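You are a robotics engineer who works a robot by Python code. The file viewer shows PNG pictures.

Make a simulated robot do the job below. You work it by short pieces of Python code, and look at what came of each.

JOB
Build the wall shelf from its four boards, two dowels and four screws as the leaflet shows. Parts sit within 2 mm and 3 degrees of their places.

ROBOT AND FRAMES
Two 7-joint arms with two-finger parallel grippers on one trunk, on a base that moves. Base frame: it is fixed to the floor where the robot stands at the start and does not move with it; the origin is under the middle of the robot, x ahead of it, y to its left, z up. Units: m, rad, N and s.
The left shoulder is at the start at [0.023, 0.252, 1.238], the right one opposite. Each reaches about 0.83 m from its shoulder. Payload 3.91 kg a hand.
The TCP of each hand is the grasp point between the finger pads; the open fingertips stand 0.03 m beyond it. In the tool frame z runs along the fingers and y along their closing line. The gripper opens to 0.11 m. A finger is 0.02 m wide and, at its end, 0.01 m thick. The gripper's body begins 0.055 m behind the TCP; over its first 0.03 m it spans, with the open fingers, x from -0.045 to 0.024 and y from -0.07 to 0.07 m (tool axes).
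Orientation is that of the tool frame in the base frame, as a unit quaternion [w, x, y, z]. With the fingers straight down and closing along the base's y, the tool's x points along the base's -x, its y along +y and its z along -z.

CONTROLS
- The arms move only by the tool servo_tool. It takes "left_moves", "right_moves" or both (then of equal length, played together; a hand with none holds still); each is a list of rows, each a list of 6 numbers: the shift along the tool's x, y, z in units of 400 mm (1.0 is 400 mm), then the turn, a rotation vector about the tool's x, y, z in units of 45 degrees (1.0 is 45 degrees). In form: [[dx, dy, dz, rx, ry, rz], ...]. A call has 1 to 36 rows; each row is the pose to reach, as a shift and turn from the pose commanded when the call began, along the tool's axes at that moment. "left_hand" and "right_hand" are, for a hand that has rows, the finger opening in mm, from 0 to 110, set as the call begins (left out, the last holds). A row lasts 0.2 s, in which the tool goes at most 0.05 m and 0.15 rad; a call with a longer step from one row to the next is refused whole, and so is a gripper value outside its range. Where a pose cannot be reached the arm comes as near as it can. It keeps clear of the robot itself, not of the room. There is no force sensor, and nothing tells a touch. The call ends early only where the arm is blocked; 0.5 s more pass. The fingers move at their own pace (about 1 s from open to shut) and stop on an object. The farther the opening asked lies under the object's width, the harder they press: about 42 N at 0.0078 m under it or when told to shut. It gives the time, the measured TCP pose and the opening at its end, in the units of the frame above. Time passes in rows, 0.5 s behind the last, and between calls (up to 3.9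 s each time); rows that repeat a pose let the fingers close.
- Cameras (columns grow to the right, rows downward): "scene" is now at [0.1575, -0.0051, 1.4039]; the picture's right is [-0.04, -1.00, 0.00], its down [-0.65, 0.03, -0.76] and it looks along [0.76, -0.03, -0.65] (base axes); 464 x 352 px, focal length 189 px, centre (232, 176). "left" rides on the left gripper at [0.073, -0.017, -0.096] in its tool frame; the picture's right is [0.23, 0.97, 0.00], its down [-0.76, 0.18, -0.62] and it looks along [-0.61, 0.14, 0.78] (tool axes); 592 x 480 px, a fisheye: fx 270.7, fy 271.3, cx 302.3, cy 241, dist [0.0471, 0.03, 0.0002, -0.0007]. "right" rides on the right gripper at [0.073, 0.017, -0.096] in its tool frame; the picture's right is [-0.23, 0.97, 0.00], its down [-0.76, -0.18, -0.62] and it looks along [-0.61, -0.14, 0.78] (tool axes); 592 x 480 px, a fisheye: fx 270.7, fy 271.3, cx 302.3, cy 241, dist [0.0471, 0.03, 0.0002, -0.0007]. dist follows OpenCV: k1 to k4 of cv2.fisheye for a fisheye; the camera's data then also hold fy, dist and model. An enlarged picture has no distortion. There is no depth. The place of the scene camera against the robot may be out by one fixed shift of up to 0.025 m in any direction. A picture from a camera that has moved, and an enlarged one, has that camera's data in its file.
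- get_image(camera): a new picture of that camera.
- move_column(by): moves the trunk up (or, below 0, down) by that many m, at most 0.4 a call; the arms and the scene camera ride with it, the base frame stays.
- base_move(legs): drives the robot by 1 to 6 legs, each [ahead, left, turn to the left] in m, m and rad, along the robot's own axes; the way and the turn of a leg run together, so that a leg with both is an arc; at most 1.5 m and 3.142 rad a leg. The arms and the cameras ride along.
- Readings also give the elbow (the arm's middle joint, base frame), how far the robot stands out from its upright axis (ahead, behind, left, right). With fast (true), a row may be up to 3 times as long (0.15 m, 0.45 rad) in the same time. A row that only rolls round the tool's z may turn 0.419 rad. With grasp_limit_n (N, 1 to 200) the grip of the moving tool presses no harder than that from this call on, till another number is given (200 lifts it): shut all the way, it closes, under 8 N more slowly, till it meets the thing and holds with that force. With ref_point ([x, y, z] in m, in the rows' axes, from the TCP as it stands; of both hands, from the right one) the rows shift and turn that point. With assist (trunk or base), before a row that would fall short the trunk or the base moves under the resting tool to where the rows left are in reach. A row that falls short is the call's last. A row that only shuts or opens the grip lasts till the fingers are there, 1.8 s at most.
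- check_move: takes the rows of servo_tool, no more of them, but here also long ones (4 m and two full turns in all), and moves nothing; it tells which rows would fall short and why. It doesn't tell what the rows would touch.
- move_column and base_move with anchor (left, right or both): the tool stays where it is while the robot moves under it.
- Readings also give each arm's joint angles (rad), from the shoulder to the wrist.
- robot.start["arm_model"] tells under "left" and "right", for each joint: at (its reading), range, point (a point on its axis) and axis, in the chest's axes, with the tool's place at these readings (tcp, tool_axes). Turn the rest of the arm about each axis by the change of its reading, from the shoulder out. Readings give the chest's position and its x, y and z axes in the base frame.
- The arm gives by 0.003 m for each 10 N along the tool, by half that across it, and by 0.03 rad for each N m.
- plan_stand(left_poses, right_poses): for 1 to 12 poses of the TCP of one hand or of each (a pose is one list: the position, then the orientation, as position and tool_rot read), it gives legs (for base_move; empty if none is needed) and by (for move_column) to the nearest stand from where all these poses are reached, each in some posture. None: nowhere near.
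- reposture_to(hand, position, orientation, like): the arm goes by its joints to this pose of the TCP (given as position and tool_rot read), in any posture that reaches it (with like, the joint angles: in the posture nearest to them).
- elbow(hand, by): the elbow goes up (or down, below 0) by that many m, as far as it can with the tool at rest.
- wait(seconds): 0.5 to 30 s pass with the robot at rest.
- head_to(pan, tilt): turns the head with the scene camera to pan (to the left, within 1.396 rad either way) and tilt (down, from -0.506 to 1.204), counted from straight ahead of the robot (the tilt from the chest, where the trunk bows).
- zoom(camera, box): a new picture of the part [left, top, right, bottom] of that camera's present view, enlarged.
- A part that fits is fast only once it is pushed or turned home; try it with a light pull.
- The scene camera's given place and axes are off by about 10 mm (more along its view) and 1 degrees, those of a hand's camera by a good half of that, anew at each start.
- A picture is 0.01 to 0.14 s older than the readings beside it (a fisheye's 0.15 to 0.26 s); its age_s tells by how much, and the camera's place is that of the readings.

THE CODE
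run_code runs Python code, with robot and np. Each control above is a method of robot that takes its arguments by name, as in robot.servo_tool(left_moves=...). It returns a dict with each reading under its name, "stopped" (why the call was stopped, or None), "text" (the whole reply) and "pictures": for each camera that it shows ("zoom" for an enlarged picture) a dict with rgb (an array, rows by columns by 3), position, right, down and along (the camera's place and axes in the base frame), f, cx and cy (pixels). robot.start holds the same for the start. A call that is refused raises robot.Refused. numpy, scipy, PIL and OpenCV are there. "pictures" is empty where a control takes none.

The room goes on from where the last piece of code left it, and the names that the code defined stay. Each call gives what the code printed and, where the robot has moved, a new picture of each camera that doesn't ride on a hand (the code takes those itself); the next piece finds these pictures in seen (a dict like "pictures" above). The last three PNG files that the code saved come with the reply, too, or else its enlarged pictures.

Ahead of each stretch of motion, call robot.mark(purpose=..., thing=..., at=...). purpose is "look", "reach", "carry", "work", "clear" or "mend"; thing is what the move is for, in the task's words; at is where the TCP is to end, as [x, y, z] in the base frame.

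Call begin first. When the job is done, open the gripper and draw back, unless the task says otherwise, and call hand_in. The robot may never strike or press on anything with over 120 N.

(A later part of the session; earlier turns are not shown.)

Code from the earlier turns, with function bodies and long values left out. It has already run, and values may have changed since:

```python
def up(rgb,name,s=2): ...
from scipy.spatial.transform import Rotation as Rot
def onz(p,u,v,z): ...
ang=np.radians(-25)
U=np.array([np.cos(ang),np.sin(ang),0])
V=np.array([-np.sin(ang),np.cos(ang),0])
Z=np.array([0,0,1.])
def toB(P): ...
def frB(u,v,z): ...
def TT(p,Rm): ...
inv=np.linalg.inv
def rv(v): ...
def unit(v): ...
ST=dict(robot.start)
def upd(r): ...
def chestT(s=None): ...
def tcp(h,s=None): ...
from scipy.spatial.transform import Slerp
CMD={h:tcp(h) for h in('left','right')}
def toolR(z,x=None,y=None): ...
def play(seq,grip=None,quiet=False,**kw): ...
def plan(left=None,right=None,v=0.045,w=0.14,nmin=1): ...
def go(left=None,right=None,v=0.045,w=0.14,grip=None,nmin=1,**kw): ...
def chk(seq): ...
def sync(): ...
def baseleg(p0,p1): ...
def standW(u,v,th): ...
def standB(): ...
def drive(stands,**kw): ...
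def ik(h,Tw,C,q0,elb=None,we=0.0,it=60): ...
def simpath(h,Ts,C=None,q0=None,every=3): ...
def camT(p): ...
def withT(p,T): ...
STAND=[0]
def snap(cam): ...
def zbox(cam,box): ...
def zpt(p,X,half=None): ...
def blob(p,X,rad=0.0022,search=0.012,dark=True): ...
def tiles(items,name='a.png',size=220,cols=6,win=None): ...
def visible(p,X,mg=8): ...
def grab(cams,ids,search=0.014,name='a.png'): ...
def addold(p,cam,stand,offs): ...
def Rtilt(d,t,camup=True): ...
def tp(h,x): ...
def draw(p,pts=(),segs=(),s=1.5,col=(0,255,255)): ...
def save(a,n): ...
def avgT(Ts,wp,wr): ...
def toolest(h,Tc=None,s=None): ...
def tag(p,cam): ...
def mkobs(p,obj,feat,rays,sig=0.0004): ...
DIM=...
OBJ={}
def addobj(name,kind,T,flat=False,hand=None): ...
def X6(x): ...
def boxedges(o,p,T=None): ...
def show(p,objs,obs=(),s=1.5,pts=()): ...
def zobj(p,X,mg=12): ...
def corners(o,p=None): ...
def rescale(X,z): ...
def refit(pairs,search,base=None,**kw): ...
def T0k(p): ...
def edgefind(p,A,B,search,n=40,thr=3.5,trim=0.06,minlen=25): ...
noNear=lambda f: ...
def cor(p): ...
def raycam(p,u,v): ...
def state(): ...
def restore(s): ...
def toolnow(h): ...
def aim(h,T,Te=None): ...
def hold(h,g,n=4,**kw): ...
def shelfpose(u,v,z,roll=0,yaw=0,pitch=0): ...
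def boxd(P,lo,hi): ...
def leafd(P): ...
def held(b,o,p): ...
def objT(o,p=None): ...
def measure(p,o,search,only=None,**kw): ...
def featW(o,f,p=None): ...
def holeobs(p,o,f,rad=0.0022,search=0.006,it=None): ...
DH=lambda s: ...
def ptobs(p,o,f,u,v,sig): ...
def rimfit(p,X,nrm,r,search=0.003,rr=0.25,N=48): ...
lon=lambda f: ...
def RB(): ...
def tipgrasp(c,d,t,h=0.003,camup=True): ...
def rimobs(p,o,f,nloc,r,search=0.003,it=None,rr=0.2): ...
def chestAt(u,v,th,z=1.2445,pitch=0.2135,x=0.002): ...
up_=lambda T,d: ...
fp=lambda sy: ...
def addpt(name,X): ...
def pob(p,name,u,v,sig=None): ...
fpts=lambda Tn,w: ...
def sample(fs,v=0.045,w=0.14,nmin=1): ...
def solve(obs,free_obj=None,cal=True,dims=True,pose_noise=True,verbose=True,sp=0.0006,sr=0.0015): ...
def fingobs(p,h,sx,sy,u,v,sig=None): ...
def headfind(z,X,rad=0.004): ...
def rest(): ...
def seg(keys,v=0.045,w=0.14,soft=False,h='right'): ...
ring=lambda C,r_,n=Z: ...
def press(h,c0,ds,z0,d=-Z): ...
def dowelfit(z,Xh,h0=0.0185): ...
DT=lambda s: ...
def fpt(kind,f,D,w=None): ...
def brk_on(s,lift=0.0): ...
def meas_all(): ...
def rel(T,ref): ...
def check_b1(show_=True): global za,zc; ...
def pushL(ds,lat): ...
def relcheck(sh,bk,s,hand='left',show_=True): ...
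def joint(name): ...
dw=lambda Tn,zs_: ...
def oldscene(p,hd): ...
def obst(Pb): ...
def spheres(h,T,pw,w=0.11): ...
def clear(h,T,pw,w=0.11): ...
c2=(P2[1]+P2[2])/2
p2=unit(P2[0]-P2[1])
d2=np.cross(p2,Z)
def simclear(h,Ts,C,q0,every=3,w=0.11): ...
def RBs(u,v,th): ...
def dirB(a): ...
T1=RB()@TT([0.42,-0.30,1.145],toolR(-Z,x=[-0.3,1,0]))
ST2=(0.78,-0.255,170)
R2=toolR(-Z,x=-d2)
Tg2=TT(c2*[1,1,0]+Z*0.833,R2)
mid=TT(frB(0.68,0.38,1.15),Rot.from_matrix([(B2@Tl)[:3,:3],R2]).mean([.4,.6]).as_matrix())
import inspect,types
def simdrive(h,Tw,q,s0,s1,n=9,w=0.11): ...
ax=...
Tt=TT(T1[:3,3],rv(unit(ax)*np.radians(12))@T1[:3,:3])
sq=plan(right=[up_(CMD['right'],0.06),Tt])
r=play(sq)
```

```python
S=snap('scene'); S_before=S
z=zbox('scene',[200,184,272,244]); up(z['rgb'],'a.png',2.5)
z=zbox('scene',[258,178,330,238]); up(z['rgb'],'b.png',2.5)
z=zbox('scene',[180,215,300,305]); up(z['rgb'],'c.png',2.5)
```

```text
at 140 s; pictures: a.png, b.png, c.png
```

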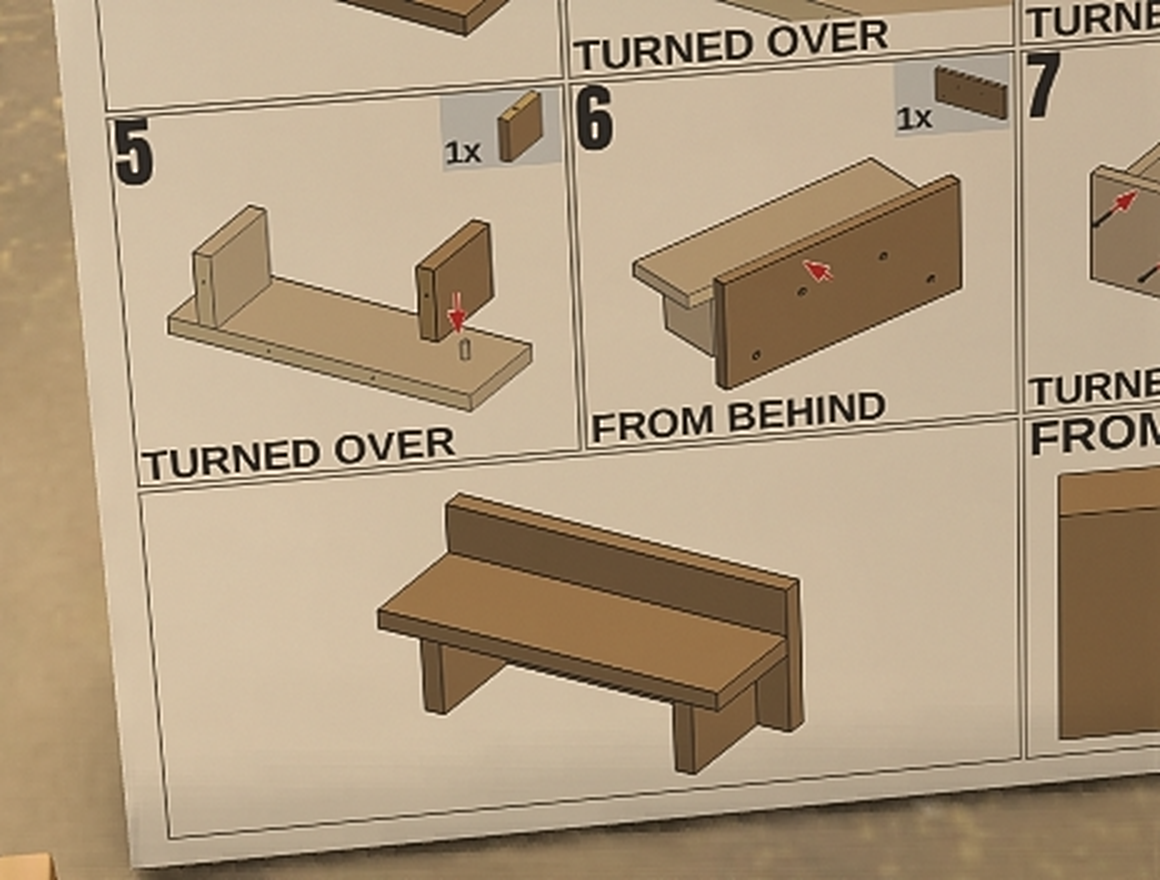

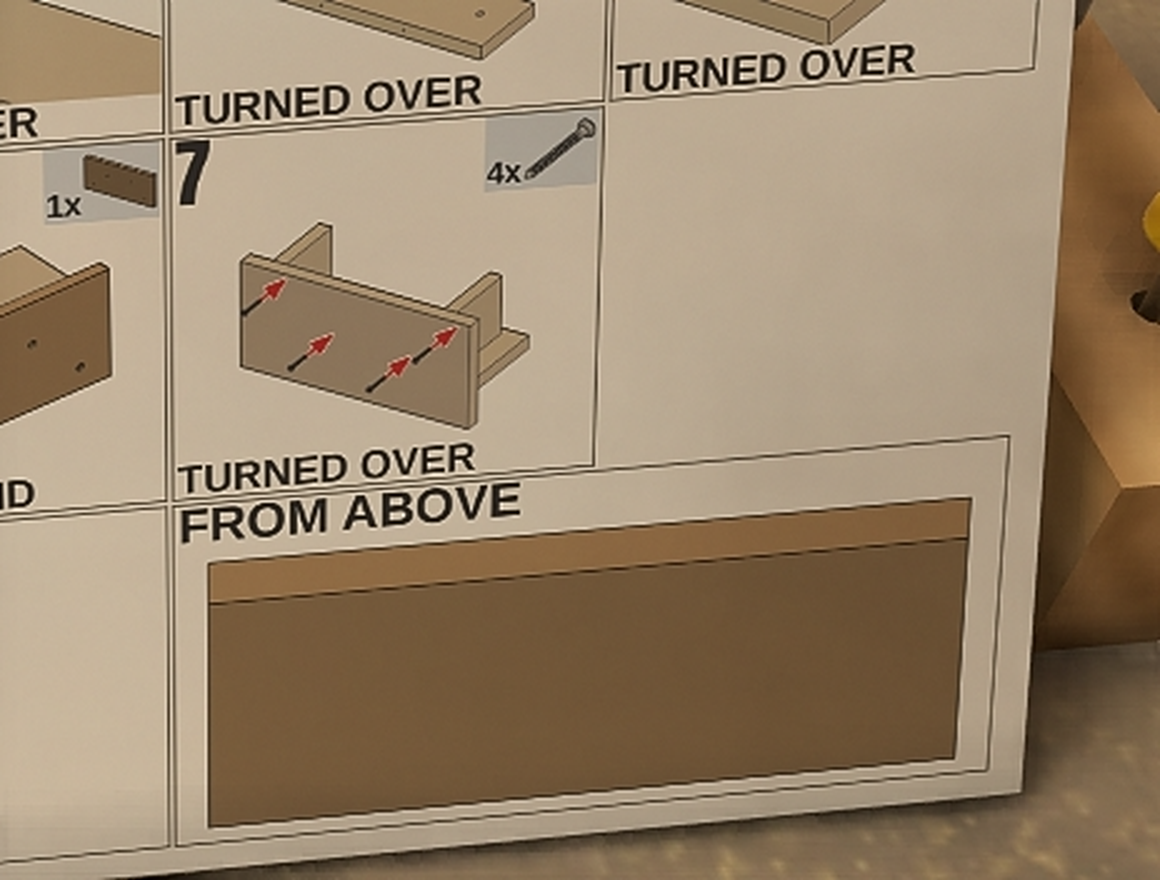

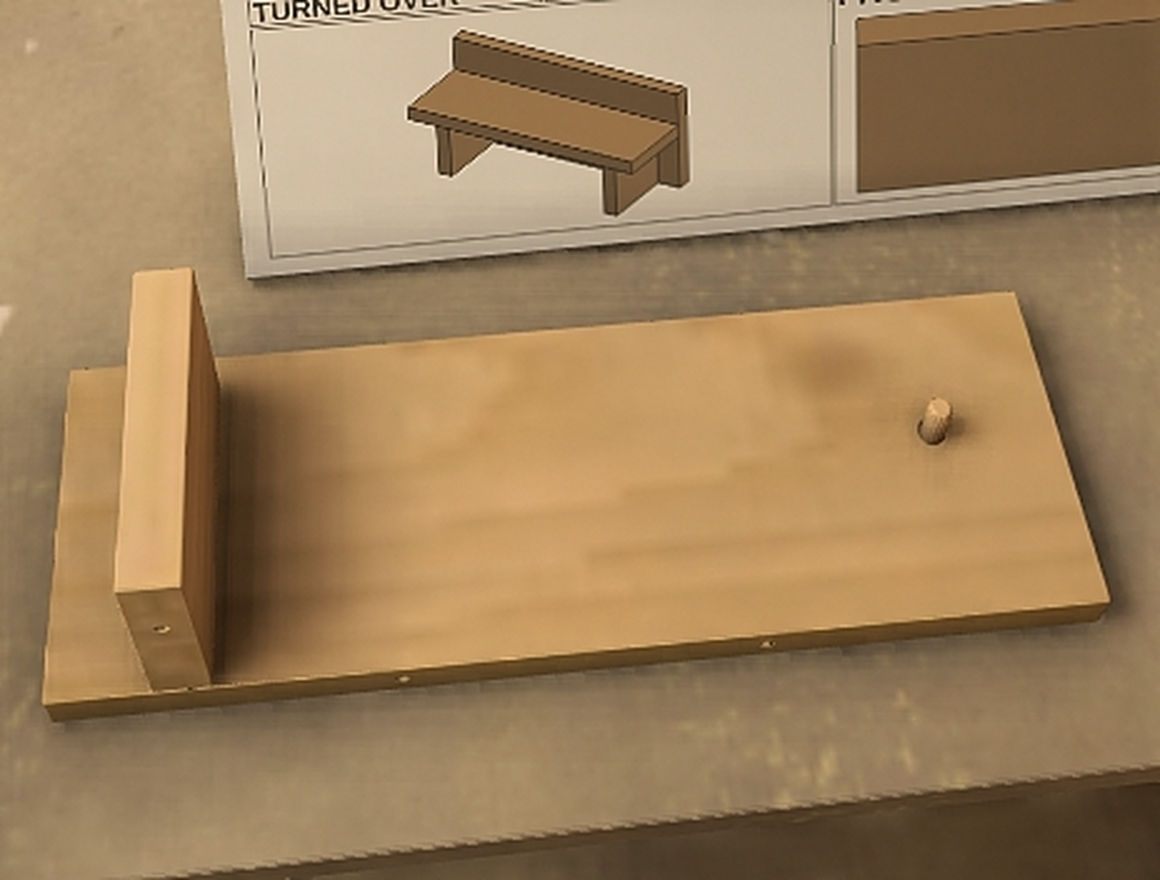

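```python
Tr=inv(RB())@CMD['right']; robot.mark(purpose='reach',thing='second bracket',at=[float(x) for x in (RBs(*ST2)@Tr)[:3,3]])
r=drive([ST2]); STAND[0]+=1
upd(robot.head_to(pan=-1.3,tilt=0.75)); rest(); sync()
print(toB(tcp('right')[:3,3]),toB(ST['right_elbow']),toB(tcp('left')[:3,3]),ST['stands out'])
S=snap('scene'); LF=[frB(0.435,0.176,0.8),frB(0.858,0.176,0.8),frB(0.858,0.325,1.063),frB(0.435,0.325,1.063)]
save(draw(S,pts=[frB(0.914,0.27,0.994),frB(0.914,0.357,0.994),c2],segs=[(LF[i],LF[(i+1)%4]) for i in range(4)]+[(A,B) for f,A,B in boxedges('shelf5',S)],s=2.2),'s.png')
Rp=snap('right'); up(Rp['rgb'],'r.png',1.5)
```

```text
stopped None stand [  0.7743  -0.2562 170.6459] chest [0.8541, -0.7262, 1.2462] [-0.8086, 0.5496, -0.2099]
[0.4131 0.111  1.1435] [0.6578 0.3017 1.2139] [ 0.3952 -0.4113  0.9708] [0.486, 0.28, 0.571, 0.606]
at 146 s; pictures: scene, s.png, r.png
```

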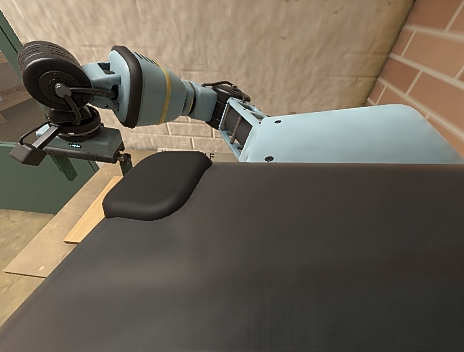

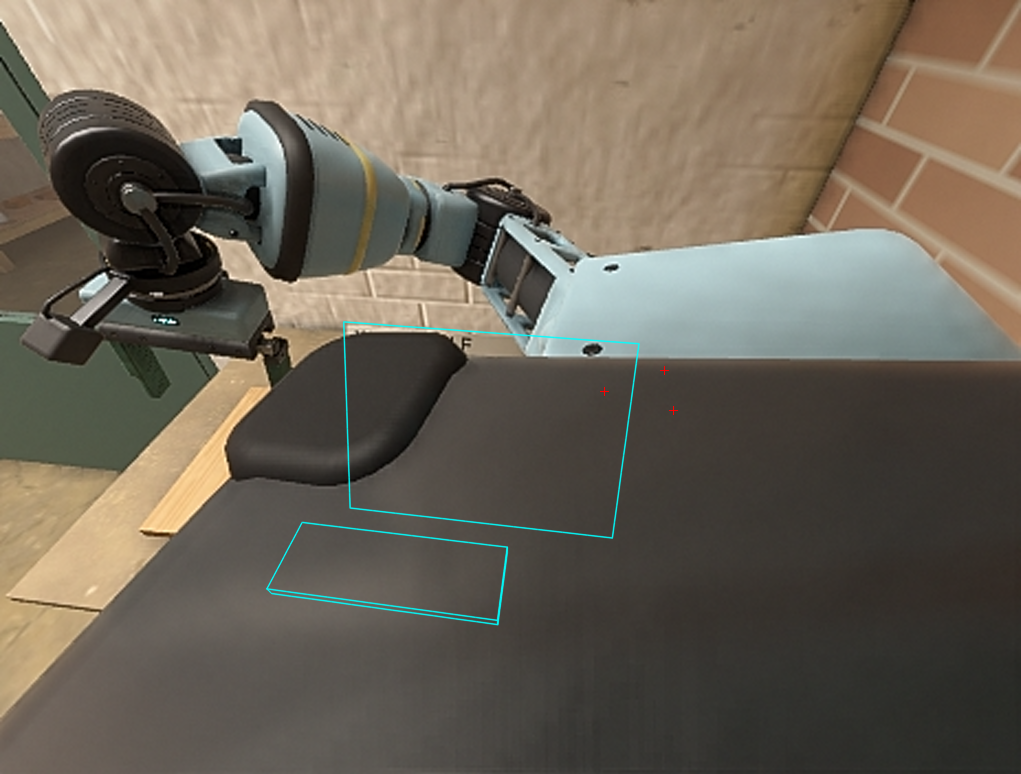

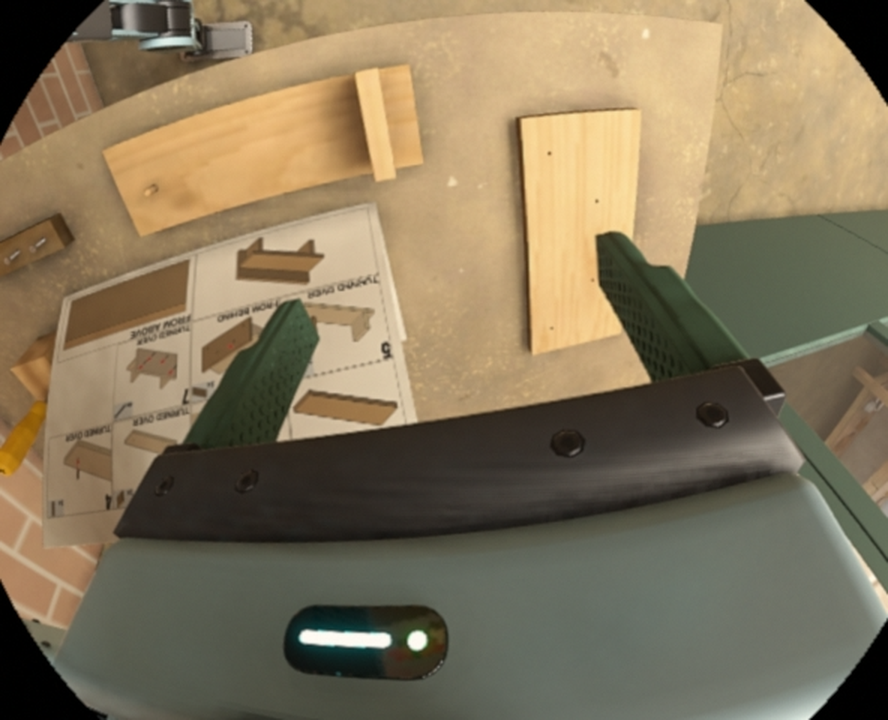

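```python
save(draw(Rp,pts=[frB(0.914,0.27,0.994),frB(0.914,0.357,0.994)],segs=[(LF[i],LF[(i+1)%4]) for i in range(4)]+[(A,B) for o in('shelf5','back0','brA') for f,A,B in boxedges(o,Rp)],s=2),'r.png')
Tab=up_(Tg2,0.31); Tab[:3,3]+=-U*0.02-V*0.02
Tm=TT(frB(0.62,0.36,1.15),Slerp([0,1],Rot.from_matrix([CMD['right'][:3,:3],R2]))(0.55).as_matrix())
sq=plan(right=[Tm,Tab]); q1=simclear('right',sq['right'],chestT(),ST['right_joint angles'],every=3); chk(sq)
s2=seg([Tab,up_(Tg2,0.12),Tg2]); q2=simclear('right',s2,chestT(),q1,every=2)
```

```text
0 e0.0000 [ 1.52  1.1  -0.97  2.12 -1.66  1.84 -0.86] elb [0.67 0.31 1.21] [0.08  0.245 0.319 0.309 0.287]
3 e0.0000 [ 1.46  1.4  -0.91  2.16 -1.58  1.78 -0.7 ] elb [0.77 0.33 1.23] [0.099 0.209 0.3   0.309 0.263]
6 e0.0000 [ 1.42  1.7  -0.93  2.11 -1.5   1.69 -0.6 ] elb [0.86 0.32 1.27] [0.058 0.206 0.313 0.251 0.269]
9 e0.0000 [ 1.41  1.94 -1.01  2.02 -1.44  1.62 -0.51] elb [0.93 0.3  1.29] [0.048 0.223 0.329 0.183 0.237]
12 e0.0000 [ 1.42  2.13 -1.11  1.92 -1.39  1.58 -0.39] elb [0.98 0.27 1.31] [0.045 0.233 0.292 0.132 0.181]
15 e0.0000 [ 1.43  2.27 -1.21  1.79 -1.35  1.58 -0.27] elb [1.01 0.24 1.32] [0.066 0.185 0.258 0.098 0.144]
18 e0.0000 [ 1.43  2.32 -1.27  1.64 -1.33  1.59 -0.2 ] elb [1.03 0.23 1.32] [0.092 0.162 0.24  0.086 0.11 ]
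20 e0.0000 [ 1.43  2.32 -1.28  1.63 -1.33  1.59 -0.2 ] elb [1.03 0.23 1.32] [0.094 0.161 0.239 0.086 0.107]
min [0.043 0.161 0.239 0.086 0.107]
every row is in reach
0 e0.0000 [ 1.45  2.32 -1.33  1.63 -1.35  1.55 -0.2 ] elb [1.03 0.23 1.32] [0.088 0.148 0.222 0.085 0.105]
2 e0.0000 [ 1.52  2.29 -1.55  1.61 -1.4   1.38 -0.23] elb [1.03 0.23 1.29] [0.088 0.105 0.151 0.086 0.095]
4 e0.0000 [ 1.61  2.22 -1.81  1.53 -1.44  1.2  -0.27] elb [1.02 0.25 1.27] [0.091 0.093 0.081 0.097 0.087]
6 e0.0000 [ 1.73  2.12 -2.11  1.41 -1.44  1.   -0.29] elb [0.99 0.27 1.23] [0.045 0.068 0.058 0.118 0.086]
8 e0.0000 [ 1.85  2.05 -2.33  1.32 -1.4   0.89 -0.32] elb [0.98 0.28 1.21] [0.027 0.037 0.045 0.136 0.087]
min [0.027 0.037 0.045 0.085 0.086]
at 146 s; pictures: scene, r.png
```

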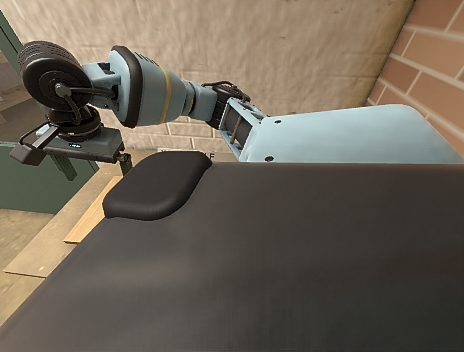

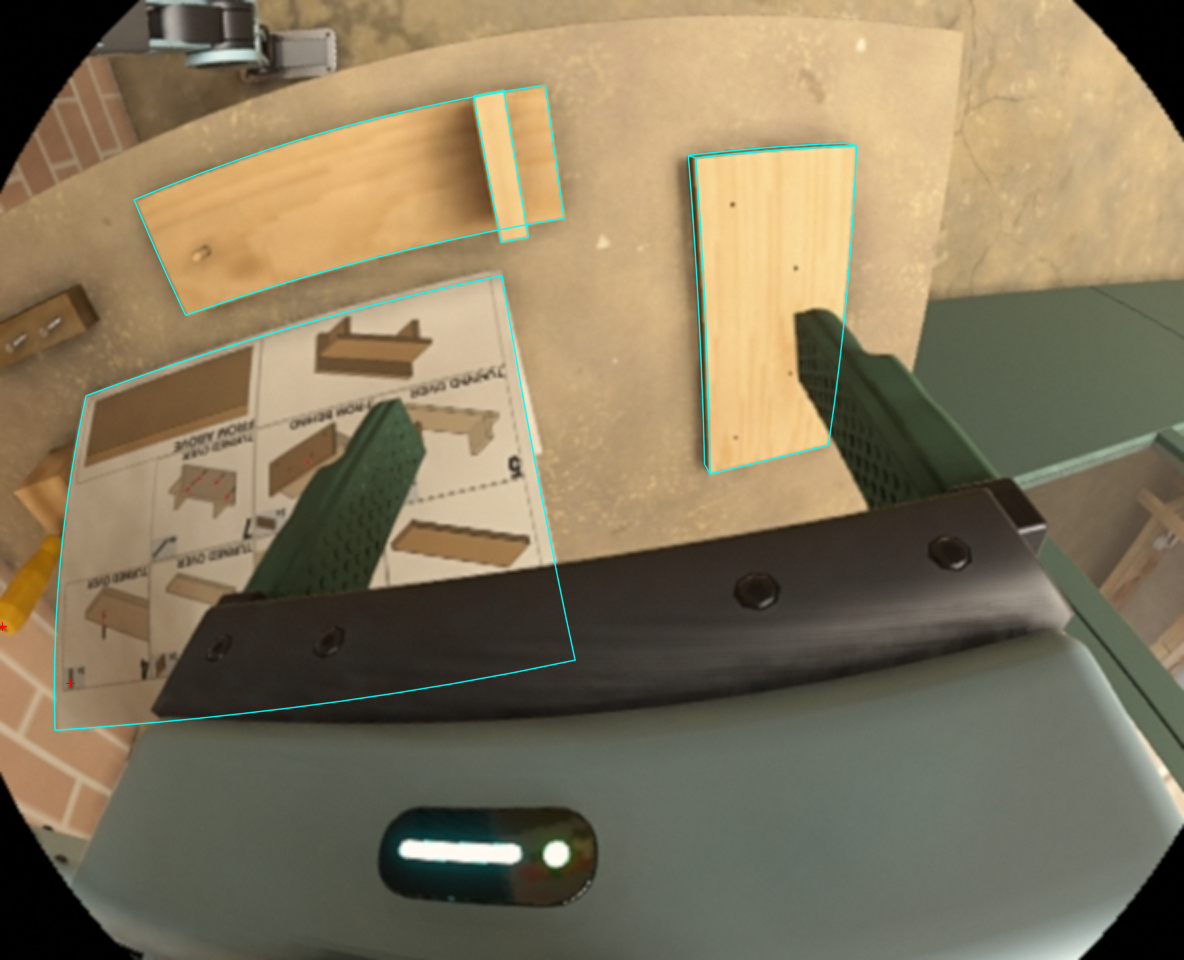

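```python
Tm=TT(frB(0.62,0.36,1.16),Tm[:3,:3]); Tab=TT(frB(0.84,0.48,1.11),R2)
sq=plan(right=[Tm,TT(frB(0.76,0.45,1.15),R2),Tab]); q1=simclear('right',sq['right'],chestT(),ST['right_joint angles'],every=30)
robot.mark(purpose='reach',thing='second bracket',at=[float(x) for x in Tab[:3,3]])
r=play(sq); rest(); print(ST['chest position'])
Rp=snap('right'); save(show(Rp,['br2'],s=2),'r.png')
z=zobj(Rp,corners('br2'),25); save(show(z,['br2'],s=1.6),'z.png')
```

```text
0 e0.0000 [ 1.52  1.1  -0.97  2.12 -1.66  1.84 -0.86] elb [0.67 0.31 1.21] [0.08  0.245 0.319 0.309 0.286]
22 e0.0000 [ 1.49  2.29 -1.38  1.6  -1.38  1.54 -0.22] elb [1.02 0.23 1.3 ] [0.09  0.14  0.208 0.088 0.097]
min [0.054 0.14  0.208 0.088 0.097]
right B [0.8387 0.4803 1.1125] err [-1.1  0.9  2.5 -0.7  2.7  0.1] w 0.1077 elb [1.026 0.233 1.303] q [1.506, 2.29, -1.365, 1.599, -1.388, 1.559, -0.216]
[0.8549, -0.7265, 1.2452]
at 152 s; pictures: scene, r.png, z.png
```

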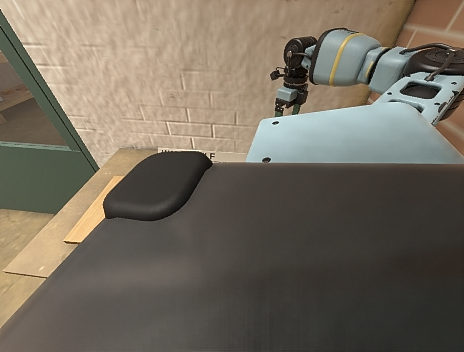

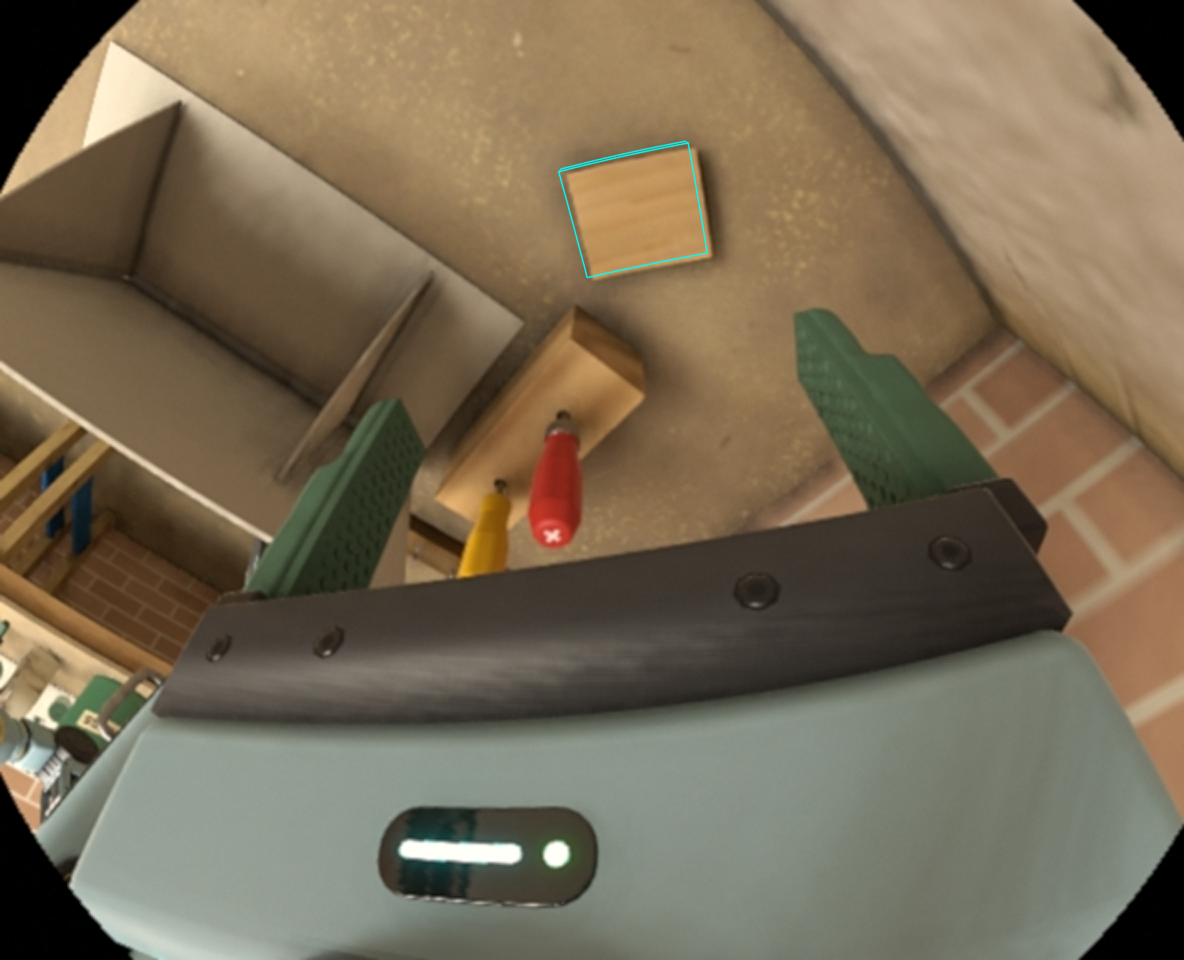

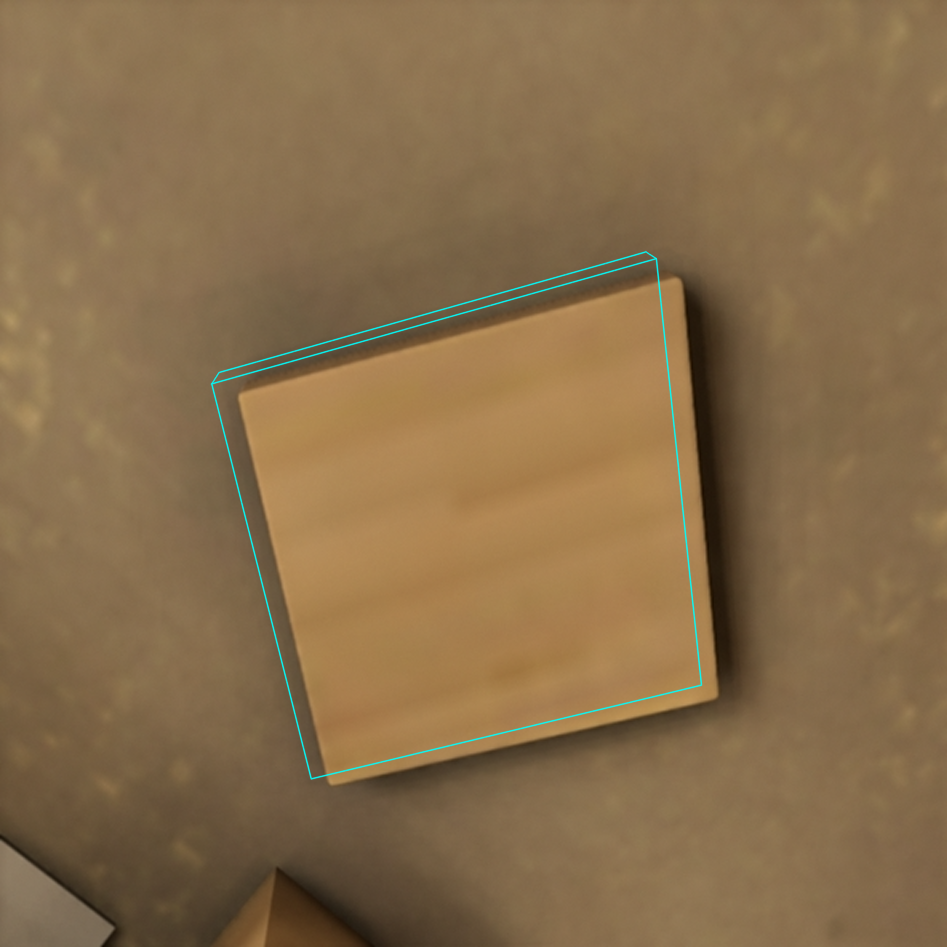

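```python
P4=np.array([onz(z,u/1.6,v/1.6,0.8173) for u,v in[(239,395),(682,278),(718,696),(331,785)]])
print(toB(P4).round(4),[np.linalg.norm(P4[i]-P4[(i+1)%4]).round(4) for i in range(4)])
cc=P4.mean(0); pp=unit(P4[1]-P4[0]+P4[2]-P4[3]); dd=unit(P4[3]-P4[0]+P4[2]-P4[1]); pp=unit(pp+np.cross(Z,dd)); print(pp,p2,dd,d2)
c2=cc-Z*DIM['Tk']/2; p2=pp; d2=np.cross(p2,Z); print(d2)
print(OBJ['br2']['T'].round(3))
T=OBJ['br2']['T'].copy(); a_=np.arctan2(np.cross(T[:3,0],p2)[2]*np.sign(T[:3,0]@p2),abs(T[:3,0]@p2)); OBJ['br2']['T']=TT(c2,rv(Z*a_)@T[:3,:3])
Rp_br2a=Rp
for nm,uv,zz in [('blockfoot',(578,306),0.8),('blocktopL',(570,334),0.88),('blocktopR',(645,398),0.88),('blocktopFL',(437,497),0.88),('leafbase',(523,322),0.802),('leafbaseL',(112,42),0.802),('rib',(434,272),0.802),('red',(552,536),0.994),('redhole',(563,417),0.88),('yhole',(501,485),0.88)]:
    print(nm,toB(onz(Rp,uv[0]/2,uv[1]/2,zz)).round(3))
za=zbox('right',[225,185,325,285]); up(za['rgb'],'a.png',1.8)
zb=zbox('right',[255,195,305,245]); up(zb['rgb'],'b.png',1.5)
save(show(z,['br2'],s=1.2),'z.png')
```

```text
[[0.804  0.4787 0.8173]
 [0.8567 0.5509 0.8173]
 [0.9203 0.5042 0.8173]
 [0.8681 0.4322 0.8173]] [np.float64(0.0894), np.float64(0.0789), np.float64(0.089), np.float64(0.0792)]
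[0.8751 0.484  0.    ] [0.8696 0.4937 0.    ] [ 0.4834 -0.8754  0.    ] [ 0.4937 -0.8696  0.    ]
[ 0.484  -0.8751  0.    ]
[[ 0.87  -0.494  0.     1.245]
 [ 0.494  0.87   0.    -0.086]
 [ 0.    -0.     1.     0.808]
 [ 0.     0.     0.     1.   ]]
blockfoot [0.876 0.403 0.8  ]
blocktopL [0.869 0.41  0.88 ]
blocktopR [0.939 0.408 0.88 ]
blocktopFL [0.875 0.227 0.88 ]
leafbase [0.851 0.364 0.802]
leafbaseL [0.435 0.358 0.802]
rib [0.77  0.353 0.802]
red [0.913 0.353 0.994]
redhole [0.906 0.357 0.88 ]
yhole [0.909 0.274 0.88 ]
at 152 s; pictures: a.png, b.png, z.png
```

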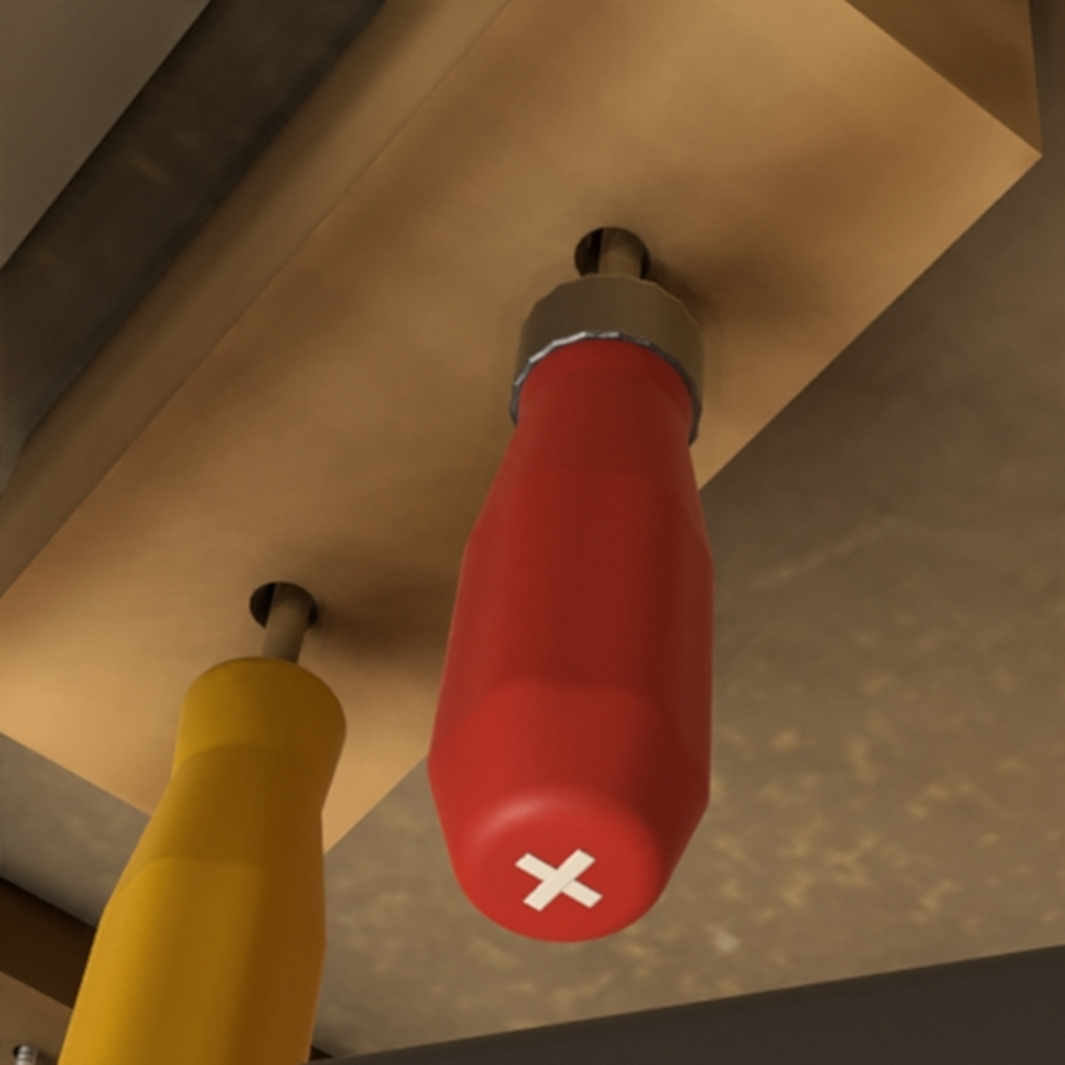

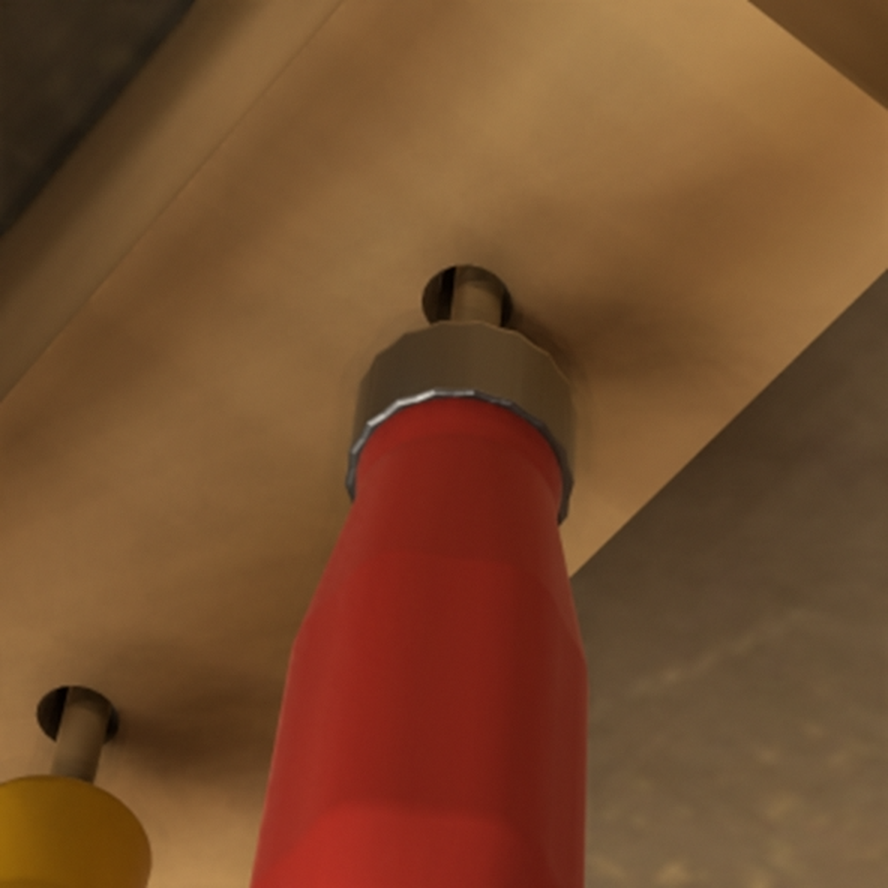

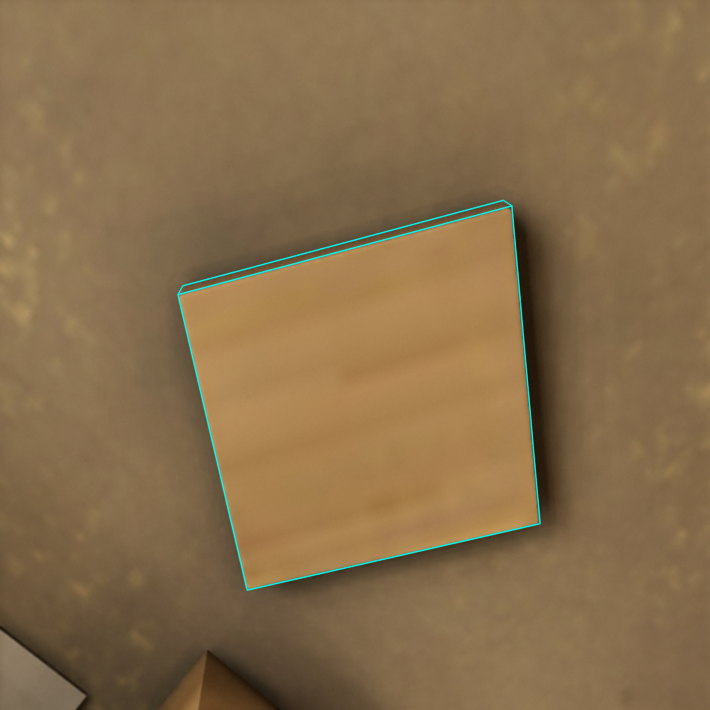

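```python
def obst(Pb):
    a=np.array([0.176,0.80]);b=np.array([0.325,1.063]); q=Pb[:,1:]; t=np.clip((q-a)@(b-a)/((b-a)@(b-a)),0,1); d2_=np.linalg.norm(q-(a+t[:,None]*(b-a)),axis=1)
    du=np.maximum(0,np.maximum(0.435-Pb[:,0],Pb[:,0]-0.858)); leaf=np.hypot(du,d2_)-0.004
    rib=boxd(Pb,[0.5,0.22,0.79],[0.80,0.35,0.88])
    drv=np.minimum(*[np.hypot(np.hypot(Pb[:,0]-0.914,Pb[:,1]-v),np.maximum(0,Pb[:,2]-0.982))-0.016 for v in(0.27,0.355)])
    blk=boxd(Pb,[0.872,0.222,0.79],[0.942,0.41,0.885])
    return np.stack([np.minimum(leaf,rib),drv,blk,1.18-Pb[:,0],0.66-Pb[:,1]],1)
R2=toolR(-Z,x=-d2)
for tl in (0,5,10,-5):
    Rr=rv(p2*np.radians(tl))@R2; Tg=TT(c2*[1,1,0]+Z*0.803-Rr[:,2]*0.03+Z*0.01*abs(np.sin(np.radians(tl))),Rr)
    s2=seg([CMD['right'],up_(Tg,0.12),Tg]); q=ST['right_joint angles']
    for T in s2: q,e,pw=ik('right',T,chestT(),q)
    P,Rr_=spheres('right',Tg,pw); d=obst(toB(P))-Rr_[:,None]; print(tl,'zdir',(toB(Rr[:,2])-toB(0*Z)).round(2),d.min(0).round(3),d.argmin(0),q.round(2),toB(pw[3]).round(2),toB(pw[5]).round(2))
```

```text
0 zdir [ 0.  0. -1.] [0.028 0.035 0.031 0.13  0.085] [ 9 10 17  5 16] [ 1.91  2.08 -2.32  1.31 -1.45  0.93 -0.32] [0.98 0.27 1.2 ] [0.86 0.49 1.02]
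5 zdir [-0.07  0.05 -1.  ] [0.027 0.023 0.023 0.11  0.091] [ 9 10 17  5 16] [ 1.95  2.17 -2.29  1.35 -1.5   0.9  -0.34] [1.   0.25 1.19] [0.88 0.48 1.02]
10 zdir [-0.14  0.1  -0.98] [0.029 0.013 0.015 0.093 0.098] [ 9 10 17  5 16] [ 2.    2.25 -2.27  1.39 -1.55  0.86 -0.37] [1.02 0.24 1.18] [0.89 0.47 1.02]
-5 zdir [ 0.07 -0.05 -1.  ] [0.032 0.048 0.039 0.153 0.078] [ 9  9 17  5 16] [ 1.85  2.   -2.35  1.26 -1.38  0.97 -0.32] [0.96 0.29 1.21] [0.85 0.5  1.02]
at 152 s; pictures: none, as the robot has not moved
```

```python
Rr=rv(p2*np.radians(-5))@R2; Tg=TT(c2*[1,1,0]+Z*0.8035-Rr[:,2]*0.03,Rr); Tg2=Tg
Tp=up_(Tg,0.055)
robot.mark(purpose='reach',thing='second bracket',at=[float(x) for x in Tg[:3,3]])
r=go(right=[up_(Tg,0.16),Tp],grip={'right':110}); rest()
q=ST['right_joint angles']; q,e,pw=ik('right',tcp('right'),chestT(),q); print(clear('right',tcp('right'),pw).round(3))
q,e,pw=ik('right',Tg,chestT(),q); print(clear('right',Tg,pw).round(3))
Rp=snap('right'); z=zobj(Rp,corners('br2'),25); 
new=measure(z,'br2',0.003); solve(new,cal=False,dims=False,verbose=False); new=measure(z,'br2',0.0015); solve(new,cal=False,dims=False,verbose=False)
print(toB(OBJ['br2']['T'][:3,3]),toB(c2),[round(b['res'],1) for b in new],OBJ['br2']['T'][:3,0],p2)
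save(show(z,['br2'],new,s=1.6),'z.png'); up(Rp['rgb'],'r.png',1.6); up(z['rgb'],'a.png',1.6)
```

```text
right B [0.859  0.4935 0.8911] err [-0.8  0.9  2.7 -1.   2.1  5.6] w 0.1077 elb [0.981 0.276 1.242] q [1.695, 2.075, -2.072, 1.372, -1.415, 1.098, -0.29]
[0.053 0.084 0.044 0.132 0.078]
[0.033 0.049 0.039 0.156 0.078]
[0.8622 0.4923 0.8088] [0.8622 0.4915 0.8086] [0.3, 2.1, 0.6, 0.1, 0.4] [0.8748 0.4845 0.    ] [0.8751 0.484  0.    ]
at 155 s; pictures: scene, z.png, r.png, a.png
```

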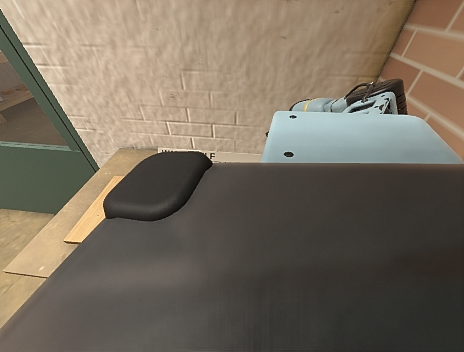

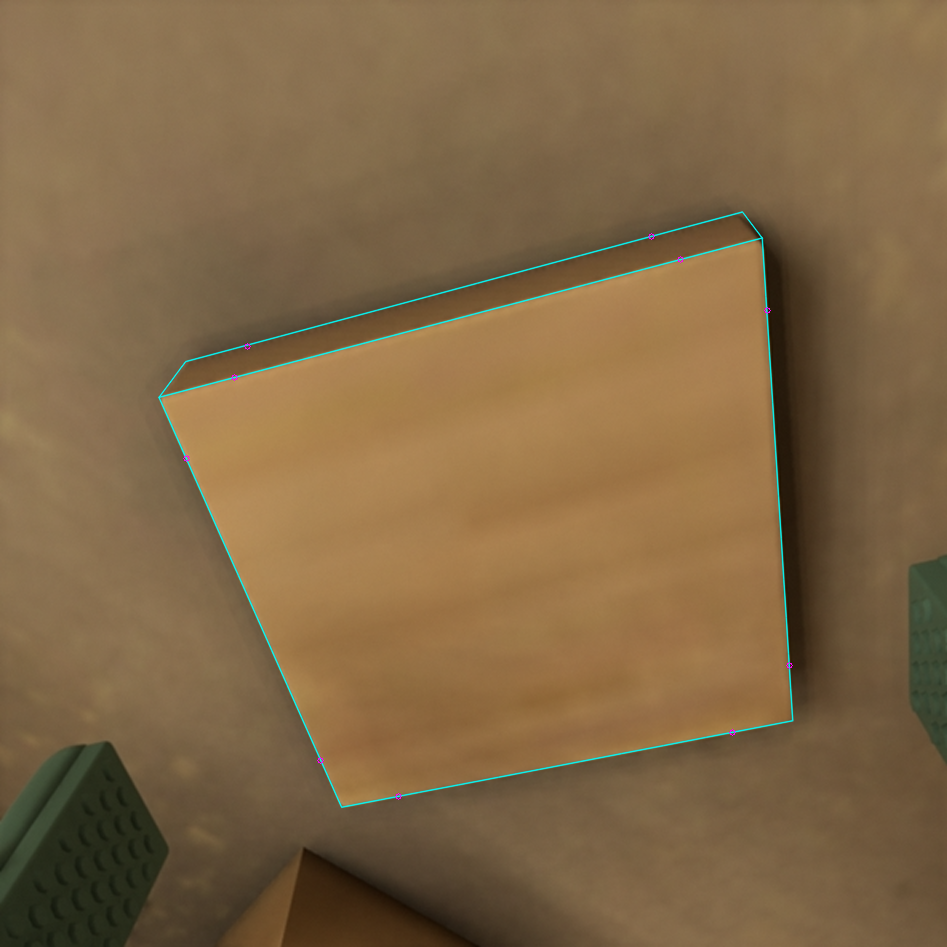

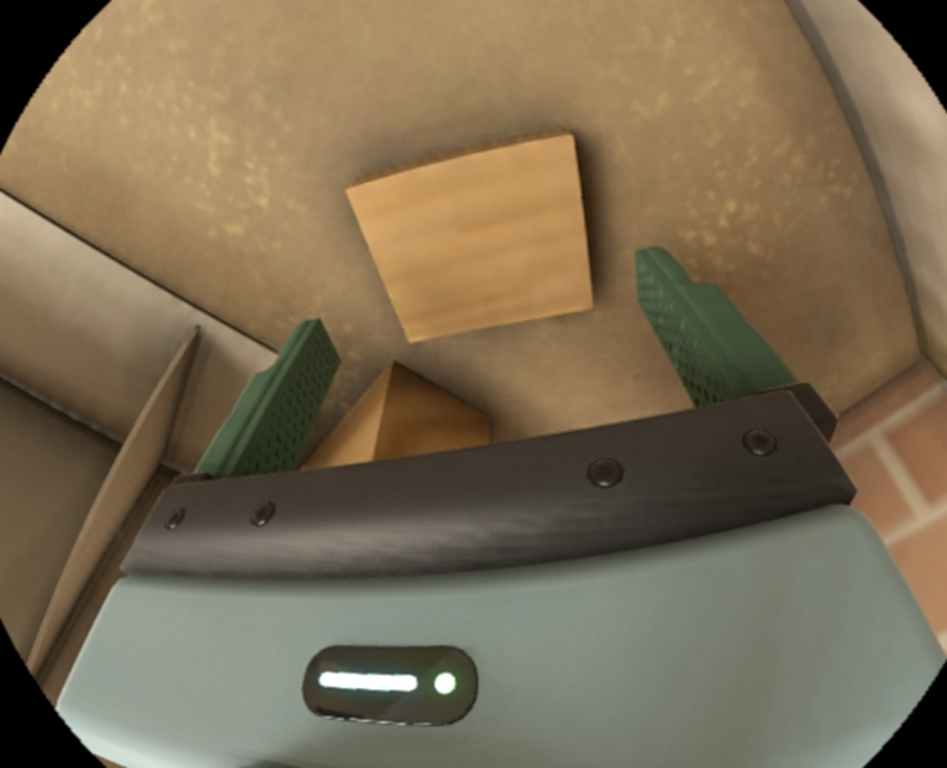

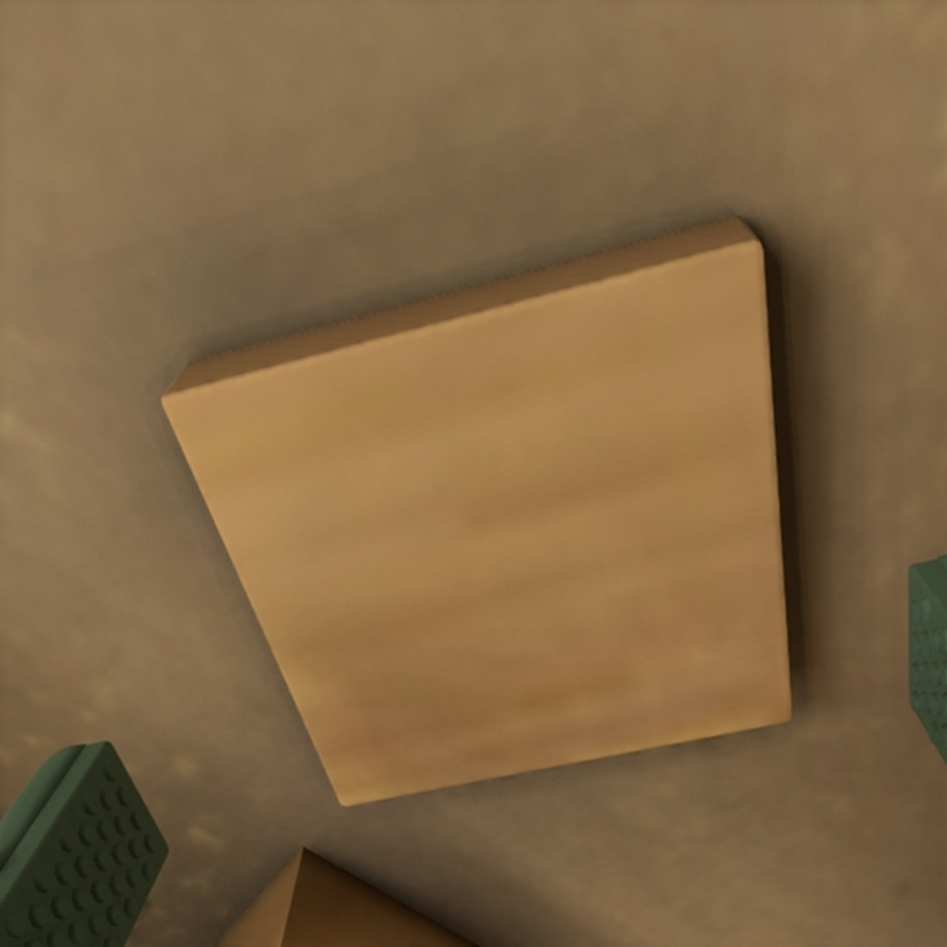

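```python
c2=OBJ['br2']['T'][:3,3].copy(); Tg=TT(c2*[1,1,0]+Z*0.8032-Rr[:,2]*0.03,Rr)
Tc=aim('right',Tg,toolest('right'))
r=go(right=Tc,v=0.03); r=hold('right',78,1); rest()
Te=toolest('right'); print(toB(Te[:3,3]),ST['right_width'])
Rp=snap('right'); addobj('br2R','brk',inv(toolnow('right'))@OBJ['br2']['T'],hand='right')
z=zobj(Rp,corners('br2R',Rp),15)
for s_ in(0.003,0.0015): new=measure(z,'br2R',s_); solve(new,cal=False,dims=False,verbose=False)
print(OBJ['br2R']['T'].round(4),[round(b['res'],1) for b in new]); save(show(z,['br2R'],new,s=1.6),'z.png')
```

```text
right B [0.8607 0.4938 0.8333] err [-0.4  0.1  2.9 -0.7 -3.3 -0.7] w 0.1077 elb [0.959 0.288 1.216] q [1.822, 1.983, -2.349, 1.262, -1.361, 0.948, -0.305]
right B [0.8607 0.4938 0.8333] err [-0.3  0.1  2.9 -0.7 -3.3 -0.7] w 0.0897 elb [0.959 0.288 1.216] q [1.822, 1.983, -2.349, 1.262, -1.361, 0.948, -0.305]
[0.8614 0.4931 0.8327] 0.0896
[[ 0.0079  0.9969 -0.0778  0.0002]
 [ 0.9999 -0.0073  0.0071 -0.    ]
 [ 0.0065 -0.0779 -0.9969  0.0244]
 [ 0.      0.      0.      1.    ]] [1.0, 0.7, 1.8, 4.7, 7.0, 1.4, 4.2]
at 157 s; pictures: scene, z.png
```

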